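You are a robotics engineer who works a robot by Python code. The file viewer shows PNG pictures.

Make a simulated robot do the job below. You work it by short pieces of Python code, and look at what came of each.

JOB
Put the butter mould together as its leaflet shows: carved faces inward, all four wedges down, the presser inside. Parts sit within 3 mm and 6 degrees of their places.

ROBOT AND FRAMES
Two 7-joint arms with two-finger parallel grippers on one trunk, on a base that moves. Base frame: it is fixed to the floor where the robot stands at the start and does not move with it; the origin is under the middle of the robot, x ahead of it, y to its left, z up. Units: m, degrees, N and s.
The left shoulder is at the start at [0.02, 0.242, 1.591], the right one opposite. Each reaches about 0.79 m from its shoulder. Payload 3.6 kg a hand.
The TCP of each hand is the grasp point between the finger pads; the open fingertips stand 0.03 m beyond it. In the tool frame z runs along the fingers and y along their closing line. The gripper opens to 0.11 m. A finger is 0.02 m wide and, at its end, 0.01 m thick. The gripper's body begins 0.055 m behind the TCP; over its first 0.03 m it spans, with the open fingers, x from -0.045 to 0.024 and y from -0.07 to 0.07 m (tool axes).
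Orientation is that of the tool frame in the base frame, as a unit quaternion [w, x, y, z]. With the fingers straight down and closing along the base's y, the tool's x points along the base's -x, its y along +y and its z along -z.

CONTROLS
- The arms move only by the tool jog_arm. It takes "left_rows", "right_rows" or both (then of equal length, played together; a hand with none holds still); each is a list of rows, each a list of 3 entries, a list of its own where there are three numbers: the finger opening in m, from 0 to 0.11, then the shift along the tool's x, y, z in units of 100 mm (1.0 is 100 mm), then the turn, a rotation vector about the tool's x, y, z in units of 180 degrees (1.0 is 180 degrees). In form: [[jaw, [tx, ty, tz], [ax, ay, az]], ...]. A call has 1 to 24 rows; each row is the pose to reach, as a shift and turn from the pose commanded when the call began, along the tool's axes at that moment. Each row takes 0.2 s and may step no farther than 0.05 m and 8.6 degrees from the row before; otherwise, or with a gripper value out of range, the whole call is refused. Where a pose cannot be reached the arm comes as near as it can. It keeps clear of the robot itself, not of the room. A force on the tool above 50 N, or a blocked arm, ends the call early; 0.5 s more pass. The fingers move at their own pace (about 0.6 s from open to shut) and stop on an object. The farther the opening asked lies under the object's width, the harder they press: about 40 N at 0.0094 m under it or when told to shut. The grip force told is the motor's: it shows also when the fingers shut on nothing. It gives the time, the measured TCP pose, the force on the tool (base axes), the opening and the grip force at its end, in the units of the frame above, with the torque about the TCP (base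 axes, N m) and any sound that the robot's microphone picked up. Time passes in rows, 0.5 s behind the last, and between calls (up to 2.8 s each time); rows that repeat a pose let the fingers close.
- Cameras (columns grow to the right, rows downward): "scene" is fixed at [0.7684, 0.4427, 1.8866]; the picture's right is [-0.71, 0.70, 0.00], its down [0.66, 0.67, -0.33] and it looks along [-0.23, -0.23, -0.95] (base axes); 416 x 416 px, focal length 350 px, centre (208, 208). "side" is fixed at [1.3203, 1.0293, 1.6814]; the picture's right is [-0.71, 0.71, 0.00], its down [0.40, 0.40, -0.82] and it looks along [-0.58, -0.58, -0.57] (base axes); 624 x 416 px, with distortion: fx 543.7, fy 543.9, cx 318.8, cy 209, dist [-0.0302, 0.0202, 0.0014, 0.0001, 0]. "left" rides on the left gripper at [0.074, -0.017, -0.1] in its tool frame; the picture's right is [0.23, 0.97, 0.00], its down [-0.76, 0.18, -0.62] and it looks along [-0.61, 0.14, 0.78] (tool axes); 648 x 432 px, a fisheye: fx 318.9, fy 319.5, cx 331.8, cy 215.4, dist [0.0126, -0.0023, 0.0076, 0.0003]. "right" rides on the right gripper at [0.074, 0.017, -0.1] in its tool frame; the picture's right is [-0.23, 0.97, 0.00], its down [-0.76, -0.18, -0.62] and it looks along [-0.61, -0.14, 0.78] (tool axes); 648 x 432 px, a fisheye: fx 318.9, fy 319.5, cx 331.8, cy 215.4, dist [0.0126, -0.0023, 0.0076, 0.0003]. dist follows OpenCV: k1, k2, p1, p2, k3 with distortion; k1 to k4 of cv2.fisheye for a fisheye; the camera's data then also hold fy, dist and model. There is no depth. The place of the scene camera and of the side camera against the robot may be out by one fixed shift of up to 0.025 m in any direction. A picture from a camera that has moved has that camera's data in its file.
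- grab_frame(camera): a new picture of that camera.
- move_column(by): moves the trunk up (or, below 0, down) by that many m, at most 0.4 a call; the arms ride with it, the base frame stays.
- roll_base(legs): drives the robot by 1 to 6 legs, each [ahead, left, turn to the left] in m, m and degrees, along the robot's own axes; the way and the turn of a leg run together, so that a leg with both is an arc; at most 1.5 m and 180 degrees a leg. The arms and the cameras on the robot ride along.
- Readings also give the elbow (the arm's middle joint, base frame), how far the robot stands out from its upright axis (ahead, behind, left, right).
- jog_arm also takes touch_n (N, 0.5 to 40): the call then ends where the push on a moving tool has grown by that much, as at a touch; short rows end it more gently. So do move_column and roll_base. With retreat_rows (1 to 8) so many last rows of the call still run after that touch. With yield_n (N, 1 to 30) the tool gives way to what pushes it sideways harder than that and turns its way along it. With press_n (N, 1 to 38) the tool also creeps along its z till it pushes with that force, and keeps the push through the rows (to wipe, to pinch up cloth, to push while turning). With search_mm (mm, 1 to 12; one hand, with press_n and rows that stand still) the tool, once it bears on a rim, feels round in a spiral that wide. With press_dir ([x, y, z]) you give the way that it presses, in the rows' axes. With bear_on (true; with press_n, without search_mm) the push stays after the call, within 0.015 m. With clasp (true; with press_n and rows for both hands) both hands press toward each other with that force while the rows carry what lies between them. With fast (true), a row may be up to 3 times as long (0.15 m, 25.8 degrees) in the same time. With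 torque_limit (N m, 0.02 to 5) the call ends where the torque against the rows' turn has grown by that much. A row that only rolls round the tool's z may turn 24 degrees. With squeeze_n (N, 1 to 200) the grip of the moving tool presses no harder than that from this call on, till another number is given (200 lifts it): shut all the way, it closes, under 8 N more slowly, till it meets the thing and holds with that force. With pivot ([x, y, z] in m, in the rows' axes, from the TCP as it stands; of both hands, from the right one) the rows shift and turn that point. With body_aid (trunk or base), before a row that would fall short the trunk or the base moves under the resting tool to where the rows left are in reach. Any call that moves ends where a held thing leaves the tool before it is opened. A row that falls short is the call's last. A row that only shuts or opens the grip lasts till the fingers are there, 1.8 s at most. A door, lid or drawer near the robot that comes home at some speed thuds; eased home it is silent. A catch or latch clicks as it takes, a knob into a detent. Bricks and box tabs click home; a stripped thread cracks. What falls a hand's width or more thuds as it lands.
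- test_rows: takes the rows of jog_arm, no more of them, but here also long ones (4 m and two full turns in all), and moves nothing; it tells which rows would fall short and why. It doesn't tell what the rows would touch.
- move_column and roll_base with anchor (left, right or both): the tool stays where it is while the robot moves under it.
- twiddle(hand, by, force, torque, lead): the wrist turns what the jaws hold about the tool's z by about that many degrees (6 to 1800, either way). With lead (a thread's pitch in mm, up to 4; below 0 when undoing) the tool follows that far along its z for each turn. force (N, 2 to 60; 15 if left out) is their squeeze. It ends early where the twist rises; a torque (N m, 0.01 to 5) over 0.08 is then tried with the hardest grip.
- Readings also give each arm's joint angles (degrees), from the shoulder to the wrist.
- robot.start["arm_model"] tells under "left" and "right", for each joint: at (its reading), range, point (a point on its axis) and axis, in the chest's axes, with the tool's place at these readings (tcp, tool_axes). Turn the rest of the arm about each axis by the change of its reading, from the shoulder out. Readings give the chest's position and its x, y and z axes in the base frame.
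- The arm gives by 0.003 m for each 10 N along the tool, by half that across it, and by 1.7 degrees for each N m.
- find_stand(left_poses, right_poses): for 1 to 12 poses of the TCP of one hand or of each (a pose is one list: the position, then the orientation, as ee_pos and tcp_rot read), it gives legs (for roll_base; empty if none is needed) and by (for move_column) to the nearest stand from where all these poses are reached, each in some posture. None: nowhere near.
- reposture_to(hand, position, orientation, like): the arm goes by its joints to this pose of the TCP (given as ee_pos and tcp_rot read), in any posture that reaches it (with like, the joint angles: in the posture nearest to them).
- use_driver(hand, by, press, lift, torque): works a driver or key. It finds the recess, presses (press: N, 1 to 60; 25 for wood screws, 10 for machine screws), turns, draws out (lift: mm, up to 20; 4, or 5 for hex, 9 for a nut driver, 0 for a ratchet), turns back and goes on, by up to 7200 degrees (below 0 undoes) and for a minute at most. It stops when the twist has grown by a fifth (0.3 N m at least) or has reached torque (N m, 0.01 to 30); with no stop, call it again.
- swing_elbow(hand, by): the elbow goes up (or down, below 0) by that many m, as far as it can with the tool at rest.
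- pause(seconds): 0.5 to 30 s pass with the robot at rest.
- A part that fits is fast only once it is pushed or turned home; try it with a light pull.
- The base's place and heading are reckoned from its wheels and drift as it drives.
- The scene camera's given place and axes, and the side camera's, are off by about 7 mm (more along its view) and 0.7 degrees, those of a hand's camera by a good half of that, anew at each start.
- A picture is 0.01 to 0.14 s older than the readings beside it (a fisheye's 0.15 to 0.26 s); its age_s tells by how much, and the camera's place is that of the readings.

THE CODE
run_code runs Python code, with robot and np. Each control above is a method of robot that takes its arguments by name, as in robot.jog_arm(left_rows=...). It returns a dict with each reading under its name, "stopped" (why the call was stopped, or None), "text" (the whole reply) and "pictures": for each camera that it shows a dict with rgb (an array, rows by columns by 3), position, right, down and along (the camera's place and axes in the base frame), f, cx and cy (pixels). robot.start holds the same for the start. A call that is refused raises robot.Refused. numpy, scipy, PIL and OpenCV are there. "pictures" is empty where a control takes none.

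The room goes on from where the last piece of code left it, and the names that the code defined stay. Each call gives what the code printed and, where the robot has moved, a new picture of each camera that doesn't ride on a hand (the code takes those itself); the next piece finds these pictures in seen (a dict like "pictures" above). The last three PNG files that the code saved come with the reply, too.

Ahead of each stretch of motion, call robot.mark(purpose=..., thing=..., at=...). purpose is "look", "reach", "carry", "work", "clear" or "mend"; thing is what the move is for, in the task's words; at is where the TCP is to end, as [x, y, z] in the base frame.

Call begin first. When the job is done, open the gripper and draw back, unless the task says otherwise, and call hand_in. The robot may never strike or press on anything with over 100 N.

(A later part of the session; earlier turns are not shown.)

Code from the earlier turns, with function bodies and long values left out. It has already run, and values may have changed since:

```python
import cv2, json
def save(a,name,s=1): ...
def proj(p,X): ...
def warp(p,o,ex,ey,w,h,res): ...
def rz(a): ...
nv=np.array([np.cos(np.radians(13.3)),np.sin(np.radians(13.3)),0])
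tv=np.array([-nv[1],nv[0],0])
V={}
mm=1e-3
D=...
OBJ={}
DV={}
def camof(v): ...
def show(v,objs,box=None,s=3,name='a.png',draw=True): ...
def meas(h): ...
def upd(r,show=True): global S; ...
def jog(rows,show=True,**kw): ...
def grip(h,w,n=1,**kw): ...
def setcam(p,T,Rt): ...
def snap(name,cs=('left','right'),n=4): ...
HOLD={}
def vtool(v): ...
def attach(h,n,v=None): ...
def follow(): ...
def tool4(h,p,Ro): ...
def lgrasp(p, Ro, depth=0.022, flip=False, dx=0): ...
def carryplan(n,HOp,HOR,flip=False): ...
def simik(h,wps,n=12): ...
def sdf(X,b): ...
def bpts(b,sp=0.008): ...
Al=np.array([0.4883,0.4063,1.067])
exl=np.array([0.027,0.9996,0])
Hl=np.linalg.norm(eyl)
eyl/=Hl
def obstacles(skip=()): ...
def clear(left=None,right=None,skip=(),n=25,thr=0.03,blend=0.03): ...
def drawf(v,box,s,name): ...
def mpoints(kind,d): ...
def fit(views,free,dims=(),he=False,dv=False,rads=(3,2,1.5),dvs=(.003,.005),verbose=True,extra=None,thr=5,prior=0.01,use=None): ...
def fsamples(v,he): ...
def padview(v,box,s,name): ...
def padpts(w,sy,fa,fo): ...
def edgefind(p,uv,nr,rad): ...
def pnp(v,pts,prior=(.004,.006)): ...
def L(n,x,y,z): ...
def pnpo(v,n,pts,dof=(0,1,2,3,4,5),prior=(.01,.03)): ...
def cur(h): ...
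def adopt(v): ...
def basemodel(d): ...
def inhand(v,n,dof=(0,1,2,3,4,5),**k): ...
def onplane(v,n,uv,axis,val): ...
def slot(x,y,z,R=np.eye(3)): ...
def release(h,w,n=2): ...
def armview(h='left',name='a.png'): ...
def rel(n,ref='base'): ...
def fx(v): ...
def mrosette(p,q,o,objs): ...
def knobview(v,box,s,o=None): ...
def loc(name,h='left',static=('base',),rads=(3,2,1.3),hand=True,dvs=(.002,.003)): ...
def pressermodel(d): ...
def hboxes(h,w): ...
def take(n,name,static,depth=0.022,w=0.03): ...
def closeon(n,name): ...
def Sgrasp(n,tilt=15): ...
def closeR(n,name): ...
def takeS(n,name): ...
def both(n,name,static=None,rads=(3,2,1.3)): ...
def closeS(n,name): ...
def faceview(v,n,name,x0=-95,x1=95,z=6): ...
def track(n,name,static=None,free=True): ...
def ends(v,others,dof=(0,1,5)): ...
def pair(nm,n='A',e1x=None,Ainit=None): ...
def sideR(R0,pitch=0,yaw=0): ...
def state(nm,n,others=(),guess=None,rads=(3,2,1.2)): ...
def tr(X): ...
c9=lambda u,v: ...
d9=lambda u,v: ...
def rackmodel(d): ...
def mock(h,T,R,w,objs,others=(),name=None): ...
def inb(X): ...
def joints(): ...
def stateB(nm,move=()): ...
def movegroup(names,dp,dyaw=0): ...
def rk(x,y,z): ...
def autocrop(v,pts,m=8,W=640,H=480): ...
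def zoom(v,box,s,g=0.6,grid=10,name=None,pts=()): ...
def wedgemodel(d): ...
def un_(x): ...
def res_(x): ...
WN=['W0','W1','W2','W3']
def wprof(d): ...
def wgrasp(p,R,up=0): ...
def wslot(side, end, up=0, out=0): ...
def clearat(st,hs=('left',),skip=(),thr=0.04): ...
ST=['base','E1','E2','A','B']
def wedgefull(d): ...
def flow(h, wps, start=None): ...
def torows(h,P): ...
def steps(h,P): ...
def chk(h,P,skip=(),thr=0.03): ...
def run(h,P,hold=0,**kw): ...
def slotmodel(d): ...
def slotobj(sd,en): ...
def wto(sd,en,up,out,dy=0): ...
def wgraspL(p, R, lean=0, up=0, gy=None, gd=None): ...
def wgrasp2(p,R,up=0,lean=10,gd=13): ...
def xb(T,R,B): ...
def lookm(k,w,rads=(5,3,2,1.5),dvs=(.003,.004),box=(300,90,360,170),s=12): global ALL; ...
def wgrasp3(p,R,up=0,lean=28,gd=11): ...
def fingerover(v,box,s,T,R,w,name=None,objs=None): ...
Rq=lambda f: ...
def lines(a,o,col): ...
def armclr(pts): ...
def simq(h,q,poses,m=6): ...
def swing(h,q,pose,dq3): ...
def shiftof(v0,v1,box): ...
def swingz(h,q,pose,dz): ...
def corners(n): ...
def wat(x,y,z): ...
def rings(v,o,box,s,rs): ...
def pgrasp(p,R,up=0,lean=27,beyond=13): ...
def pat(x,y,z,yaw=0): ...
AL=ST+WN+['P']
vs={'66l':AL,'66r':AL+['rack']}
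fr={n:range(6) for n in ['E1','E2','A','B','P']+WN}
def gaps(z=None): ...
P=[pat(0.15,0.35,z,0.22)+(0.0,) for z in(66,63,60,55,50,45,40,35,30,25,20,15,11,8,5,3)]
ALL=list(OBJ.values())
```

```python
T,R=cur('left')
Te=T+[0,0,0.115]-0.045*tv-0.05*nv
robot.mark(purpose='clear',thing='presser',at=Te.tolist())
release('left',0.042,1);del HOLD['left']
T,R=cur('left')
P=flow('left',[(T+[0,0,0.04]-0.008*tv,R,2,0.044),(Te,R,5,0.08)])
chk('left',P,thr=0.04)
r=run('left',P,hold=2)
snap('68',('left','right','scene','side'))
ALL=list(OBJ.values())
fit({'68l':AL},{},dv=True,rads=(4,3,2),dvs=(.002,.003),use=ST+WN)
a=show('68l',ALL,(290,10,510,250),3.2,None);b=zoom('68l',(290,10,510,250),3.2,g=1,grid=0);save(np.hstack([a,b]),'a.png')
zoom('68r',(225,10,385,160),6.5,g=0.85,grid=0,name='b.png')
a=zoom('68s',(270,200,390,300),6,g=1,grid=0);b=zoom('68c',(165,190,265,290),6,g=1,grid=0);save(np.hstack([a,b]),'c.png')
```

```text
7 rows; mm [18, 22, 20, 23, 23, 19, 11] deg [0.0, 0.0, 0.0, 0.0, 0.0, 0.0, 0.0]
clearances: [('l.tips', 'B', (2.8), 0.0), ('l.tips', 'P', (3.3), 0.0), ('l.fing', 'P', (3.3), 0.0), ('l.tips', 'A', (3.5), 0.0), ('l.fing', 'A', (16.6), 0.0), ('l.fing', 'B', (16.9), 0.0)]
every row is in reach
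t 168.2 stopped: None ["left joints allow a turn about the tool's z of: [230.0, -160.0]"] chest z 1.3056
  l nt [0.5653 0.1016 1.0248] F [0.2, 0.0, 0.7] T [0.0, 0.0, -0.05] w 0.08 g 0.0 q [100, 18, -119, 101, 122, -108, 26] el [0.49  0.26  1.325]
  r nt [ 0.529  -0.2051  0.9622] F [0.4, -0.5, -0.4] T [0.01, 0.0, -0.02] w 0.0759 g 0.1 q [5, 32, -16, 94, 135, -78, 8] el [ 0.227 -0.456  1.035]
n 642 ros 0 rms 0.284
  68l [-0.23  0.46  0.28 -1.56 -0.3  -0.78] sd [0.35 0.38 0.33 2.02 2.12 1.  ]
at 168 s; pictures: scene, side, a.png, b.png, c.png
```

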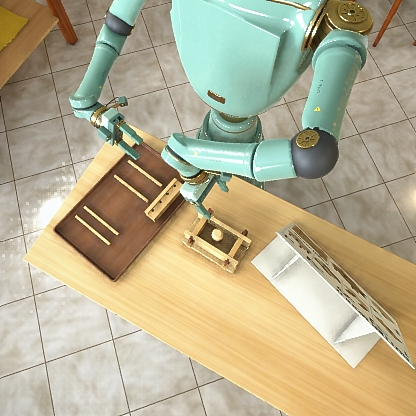

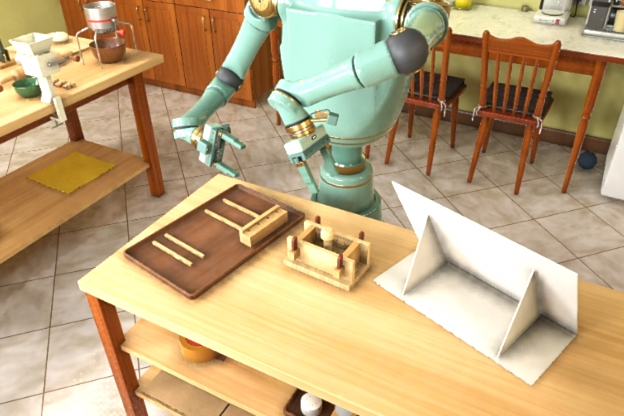

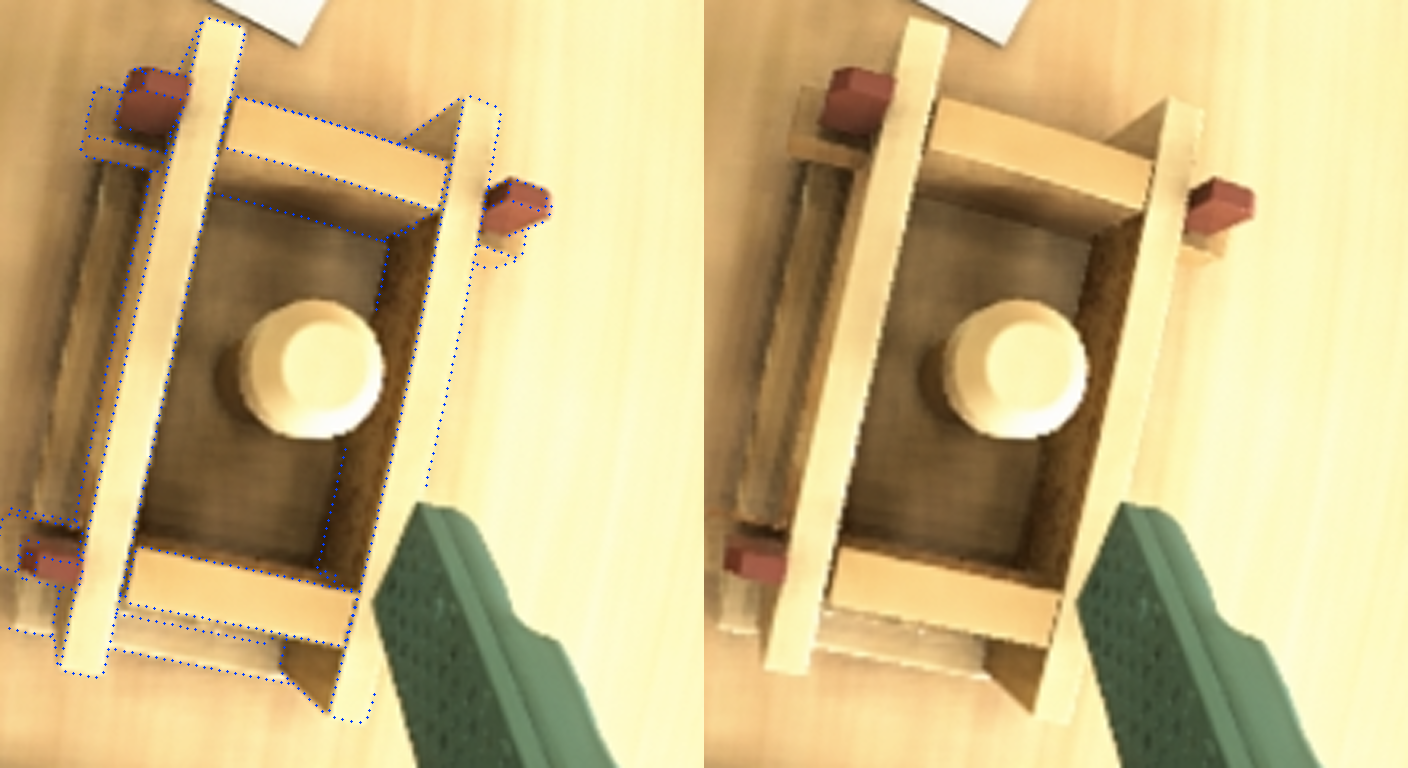

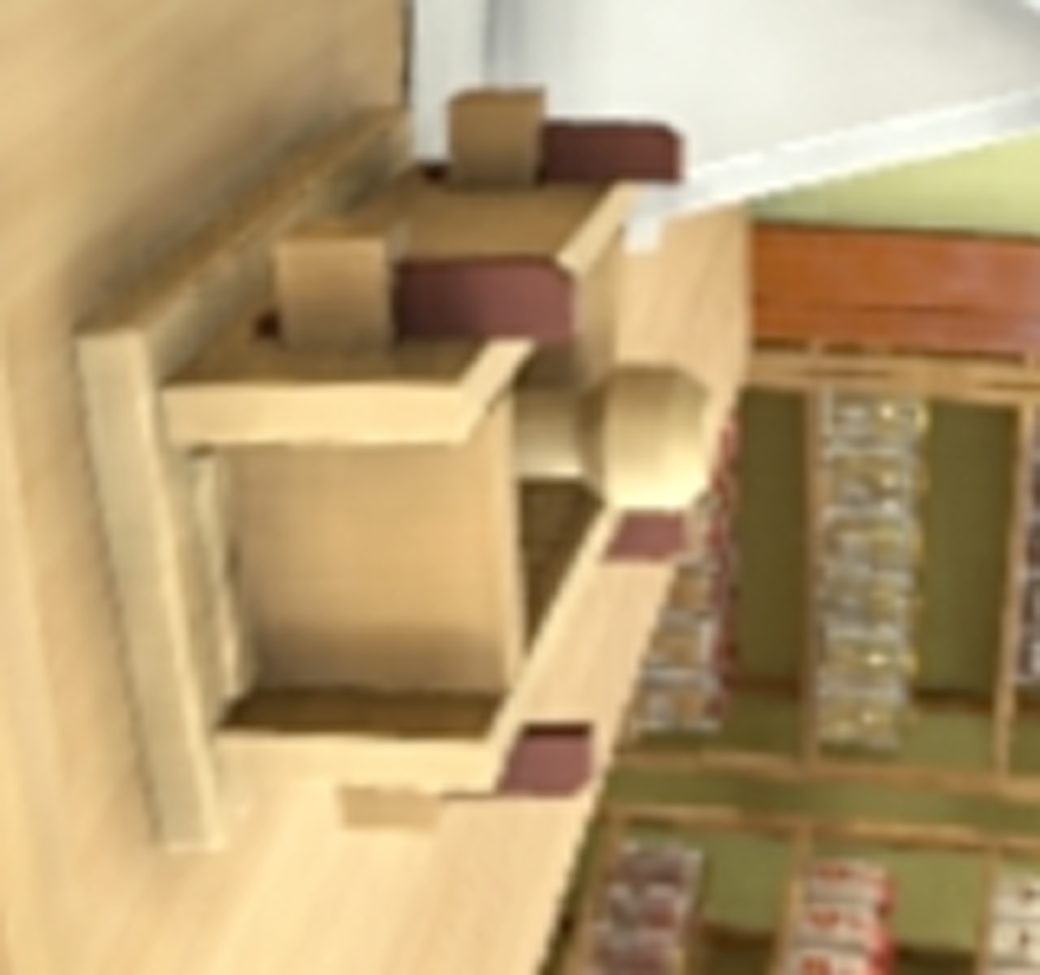

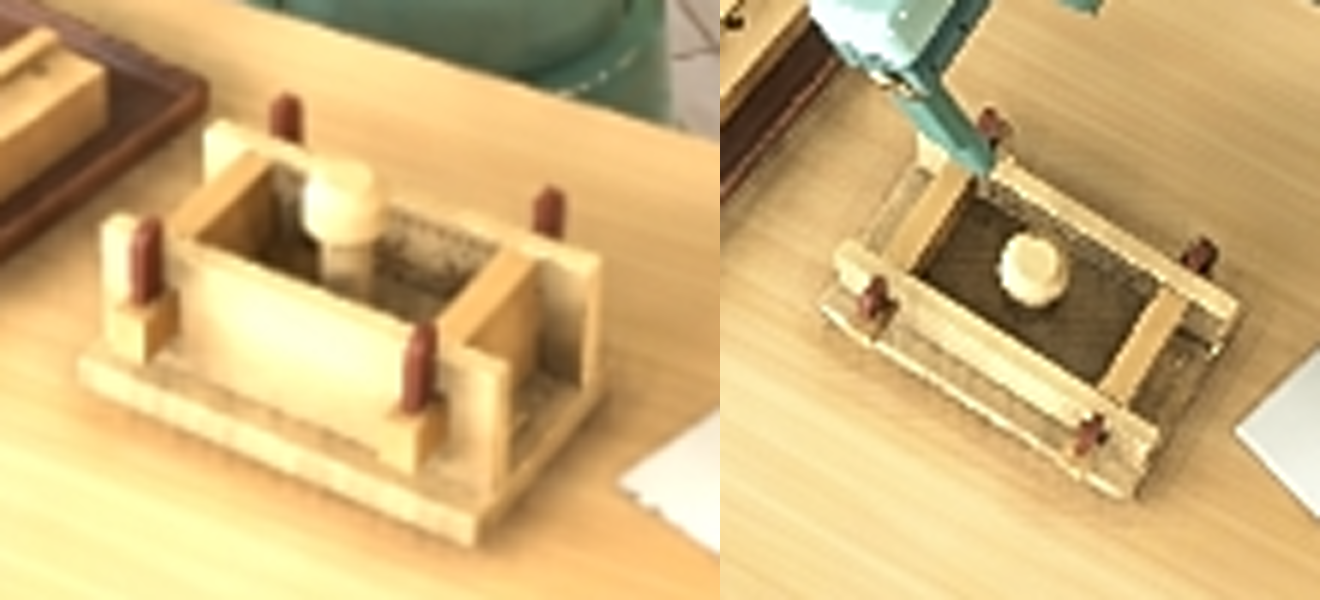

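```python
DV['68r']=np.zeros(6)
for w,(sd,en) in zip(['W0','W1','W2','W3'],[(-1,-1),(-1,1),(1,1),(1,-1)]):
    c=inb(OBJ[w]['p']);OBJ[w]['p'],OBJ[w]['R']=slot(c[0],c[1],43.6,rz(90 if sd<0 else -90))
fit({'68r':AL+['rack']},{},dv=True,rads=(2,1.5),dvs=(.001,.002),use=ST+['rack'])
fr={n:range(6) for n in ['E1','E2','A','B','P']+WN};fr['base']=[0,1,5]
fit({'68l':AL,'68r':AL+['rack'],'67l':AL},fr,dv=['68l','67l'],rads=(2,1.5,1.5),dvs=(.002,.003),use=AL,prior=0.01,verbose=False)
for n in ['E1','E2','A','B','P']+WN: rel(n)
for w in WN: print(w,'top',inb(L(w,0,5,D['wh'])))
ALL=list(OBJ.values())
show('68r',ALL,(225,10,385,160),6.5,'b.png')
# best stored view of the leaflet
best=[]
cen=Al+exl*0.215+eyl*Hl/2;nrm=np.cross(exl,eyl)
for v in V:
    if v=='mock' or v[-1] not in 'lr': continue
    q=camof(v);cs=np.array([Al+exl*a+eyl*b for a in(0,.43) for b in(0,Hl)]);uv=proj(q,cs)
    if ((uv>0)&(uv<[648,432])).all() and ((cs-q['position'])@q['along']>0).all(): best.append((cv2.contourArea(uv[[0,1,3,2]].astype(np.float32)),v))
best.sort(reverse=True);print(best[:5])
if best:
    v=best[0][1];q=dict(camof(v));q['rgb']=V[v]['rgb'];save(warp(q,Al,exl,eyl,1230,870,0.00035),'a.png')
```

```text
n 362 ros 0 rms 0.301
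  68r [-0.2  -0.27  0.54  0.12 -0.32  0.31] sd [0.34 0.58 0.49 1.16 1.6  1.05]
E1 in base [ 1.16 64.05 32.05] [90.46  0.51  0.15]
E2 in base [  1.54 -62.73  32.69] [9.071e+01 1.600e-01 6.000e-02]
A in base [-37.61   0.45  32.2 ] [90.24 -0.19 90.03]
B in base [40.03  1.46 31.52] [ 89.61  -0.53 -90.15]
P in base [ 1.16 -1.9   9.42] [-0.15  0.09 89.83]
W0 in base [-44.11 -63.27  43.97] [ 8.000e-02 -2.000e-02  8.972e+01]
W1 in base [-44.08  63.9   43.93] [ 0.36  0.24 89.77]
W2 in base [46.58 64.5  42.82] [  0.27  -0.35 -89.57]
W3 in base [ 46.17 -62.27  42.99] [ 1.00e-02 -5.00e-02 -9.02e+01]
W0 top [-49.06 -63.26  78.65]
W1 top [-48.86  64.07  78.64]
W2 top [51.41 64.75 77.52]
W3 top [ 51.16 -62.26  77.67]
[(27058.828298620734, '1l')]
at 168 s; pictures: b.png, a.png
```

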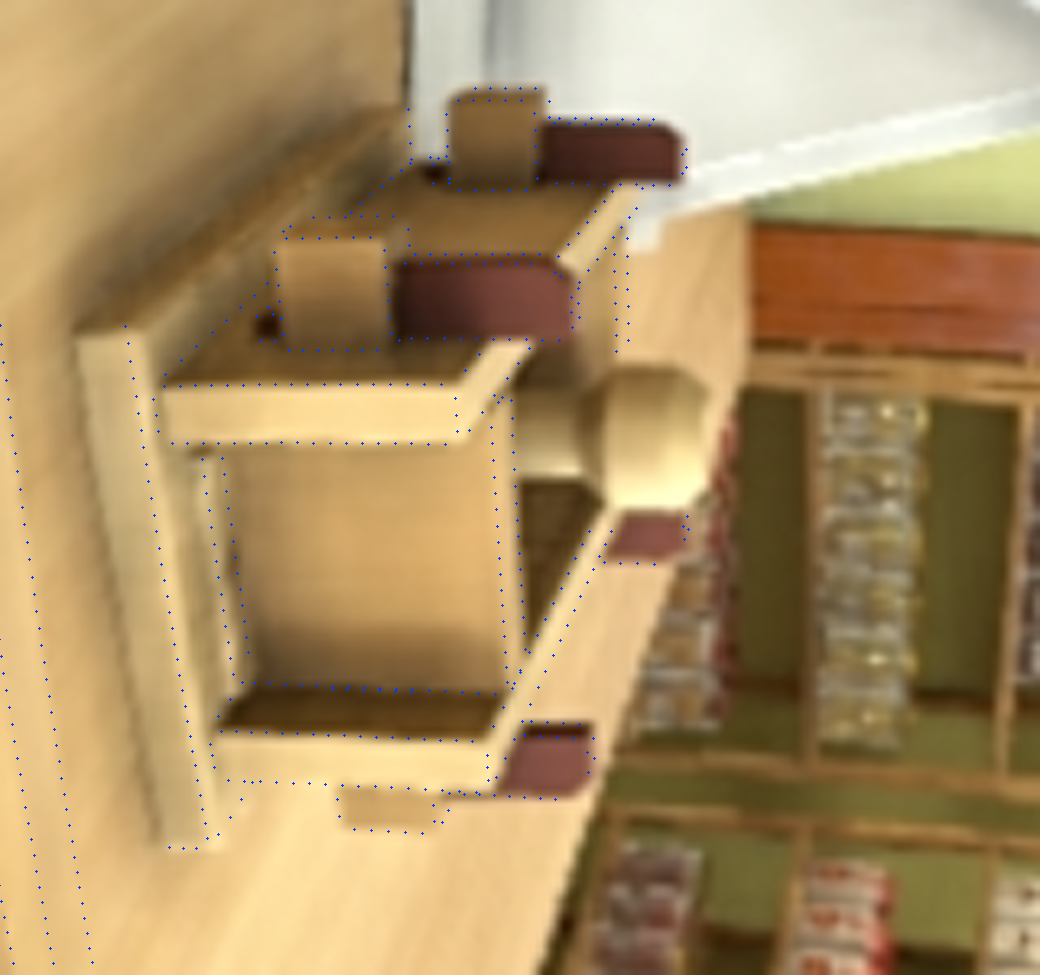

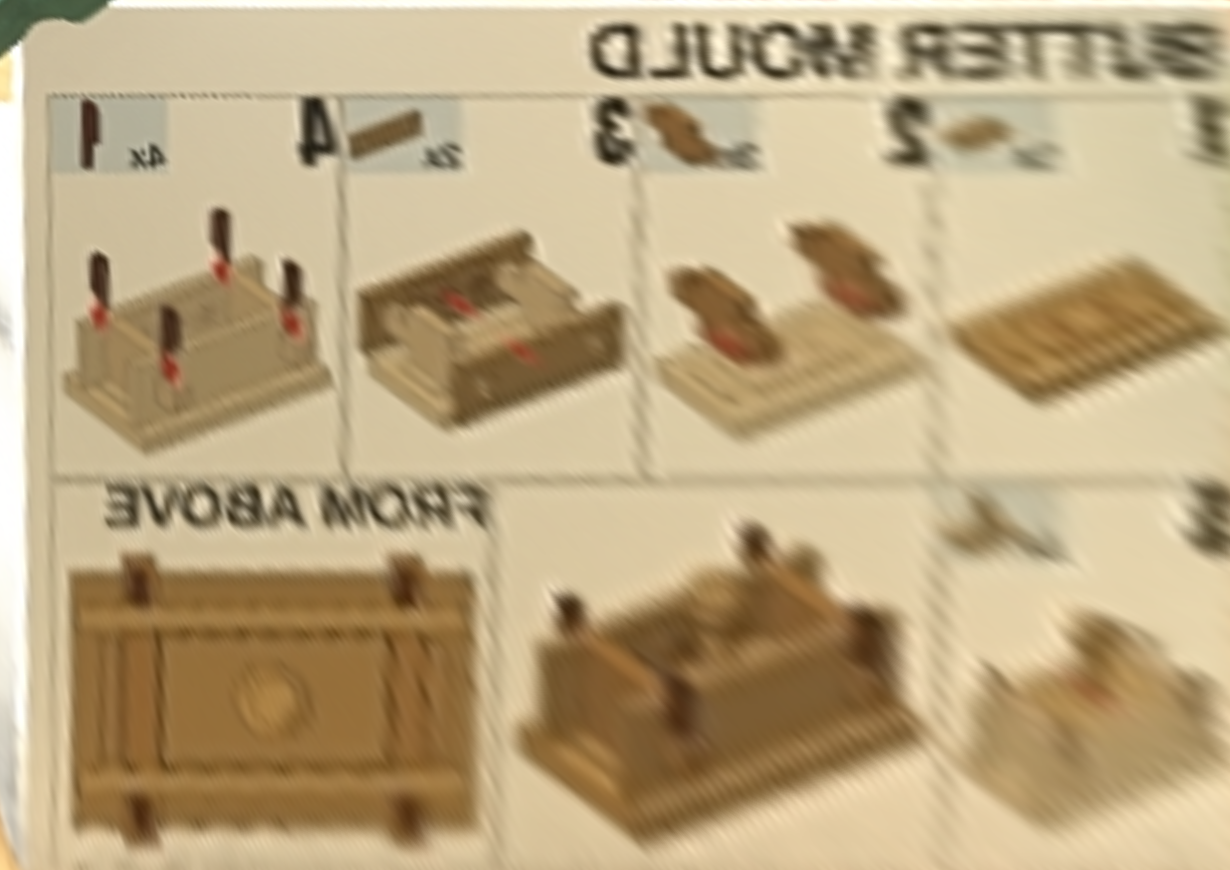

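Request:
hand_in()

```text
Handed in.
```

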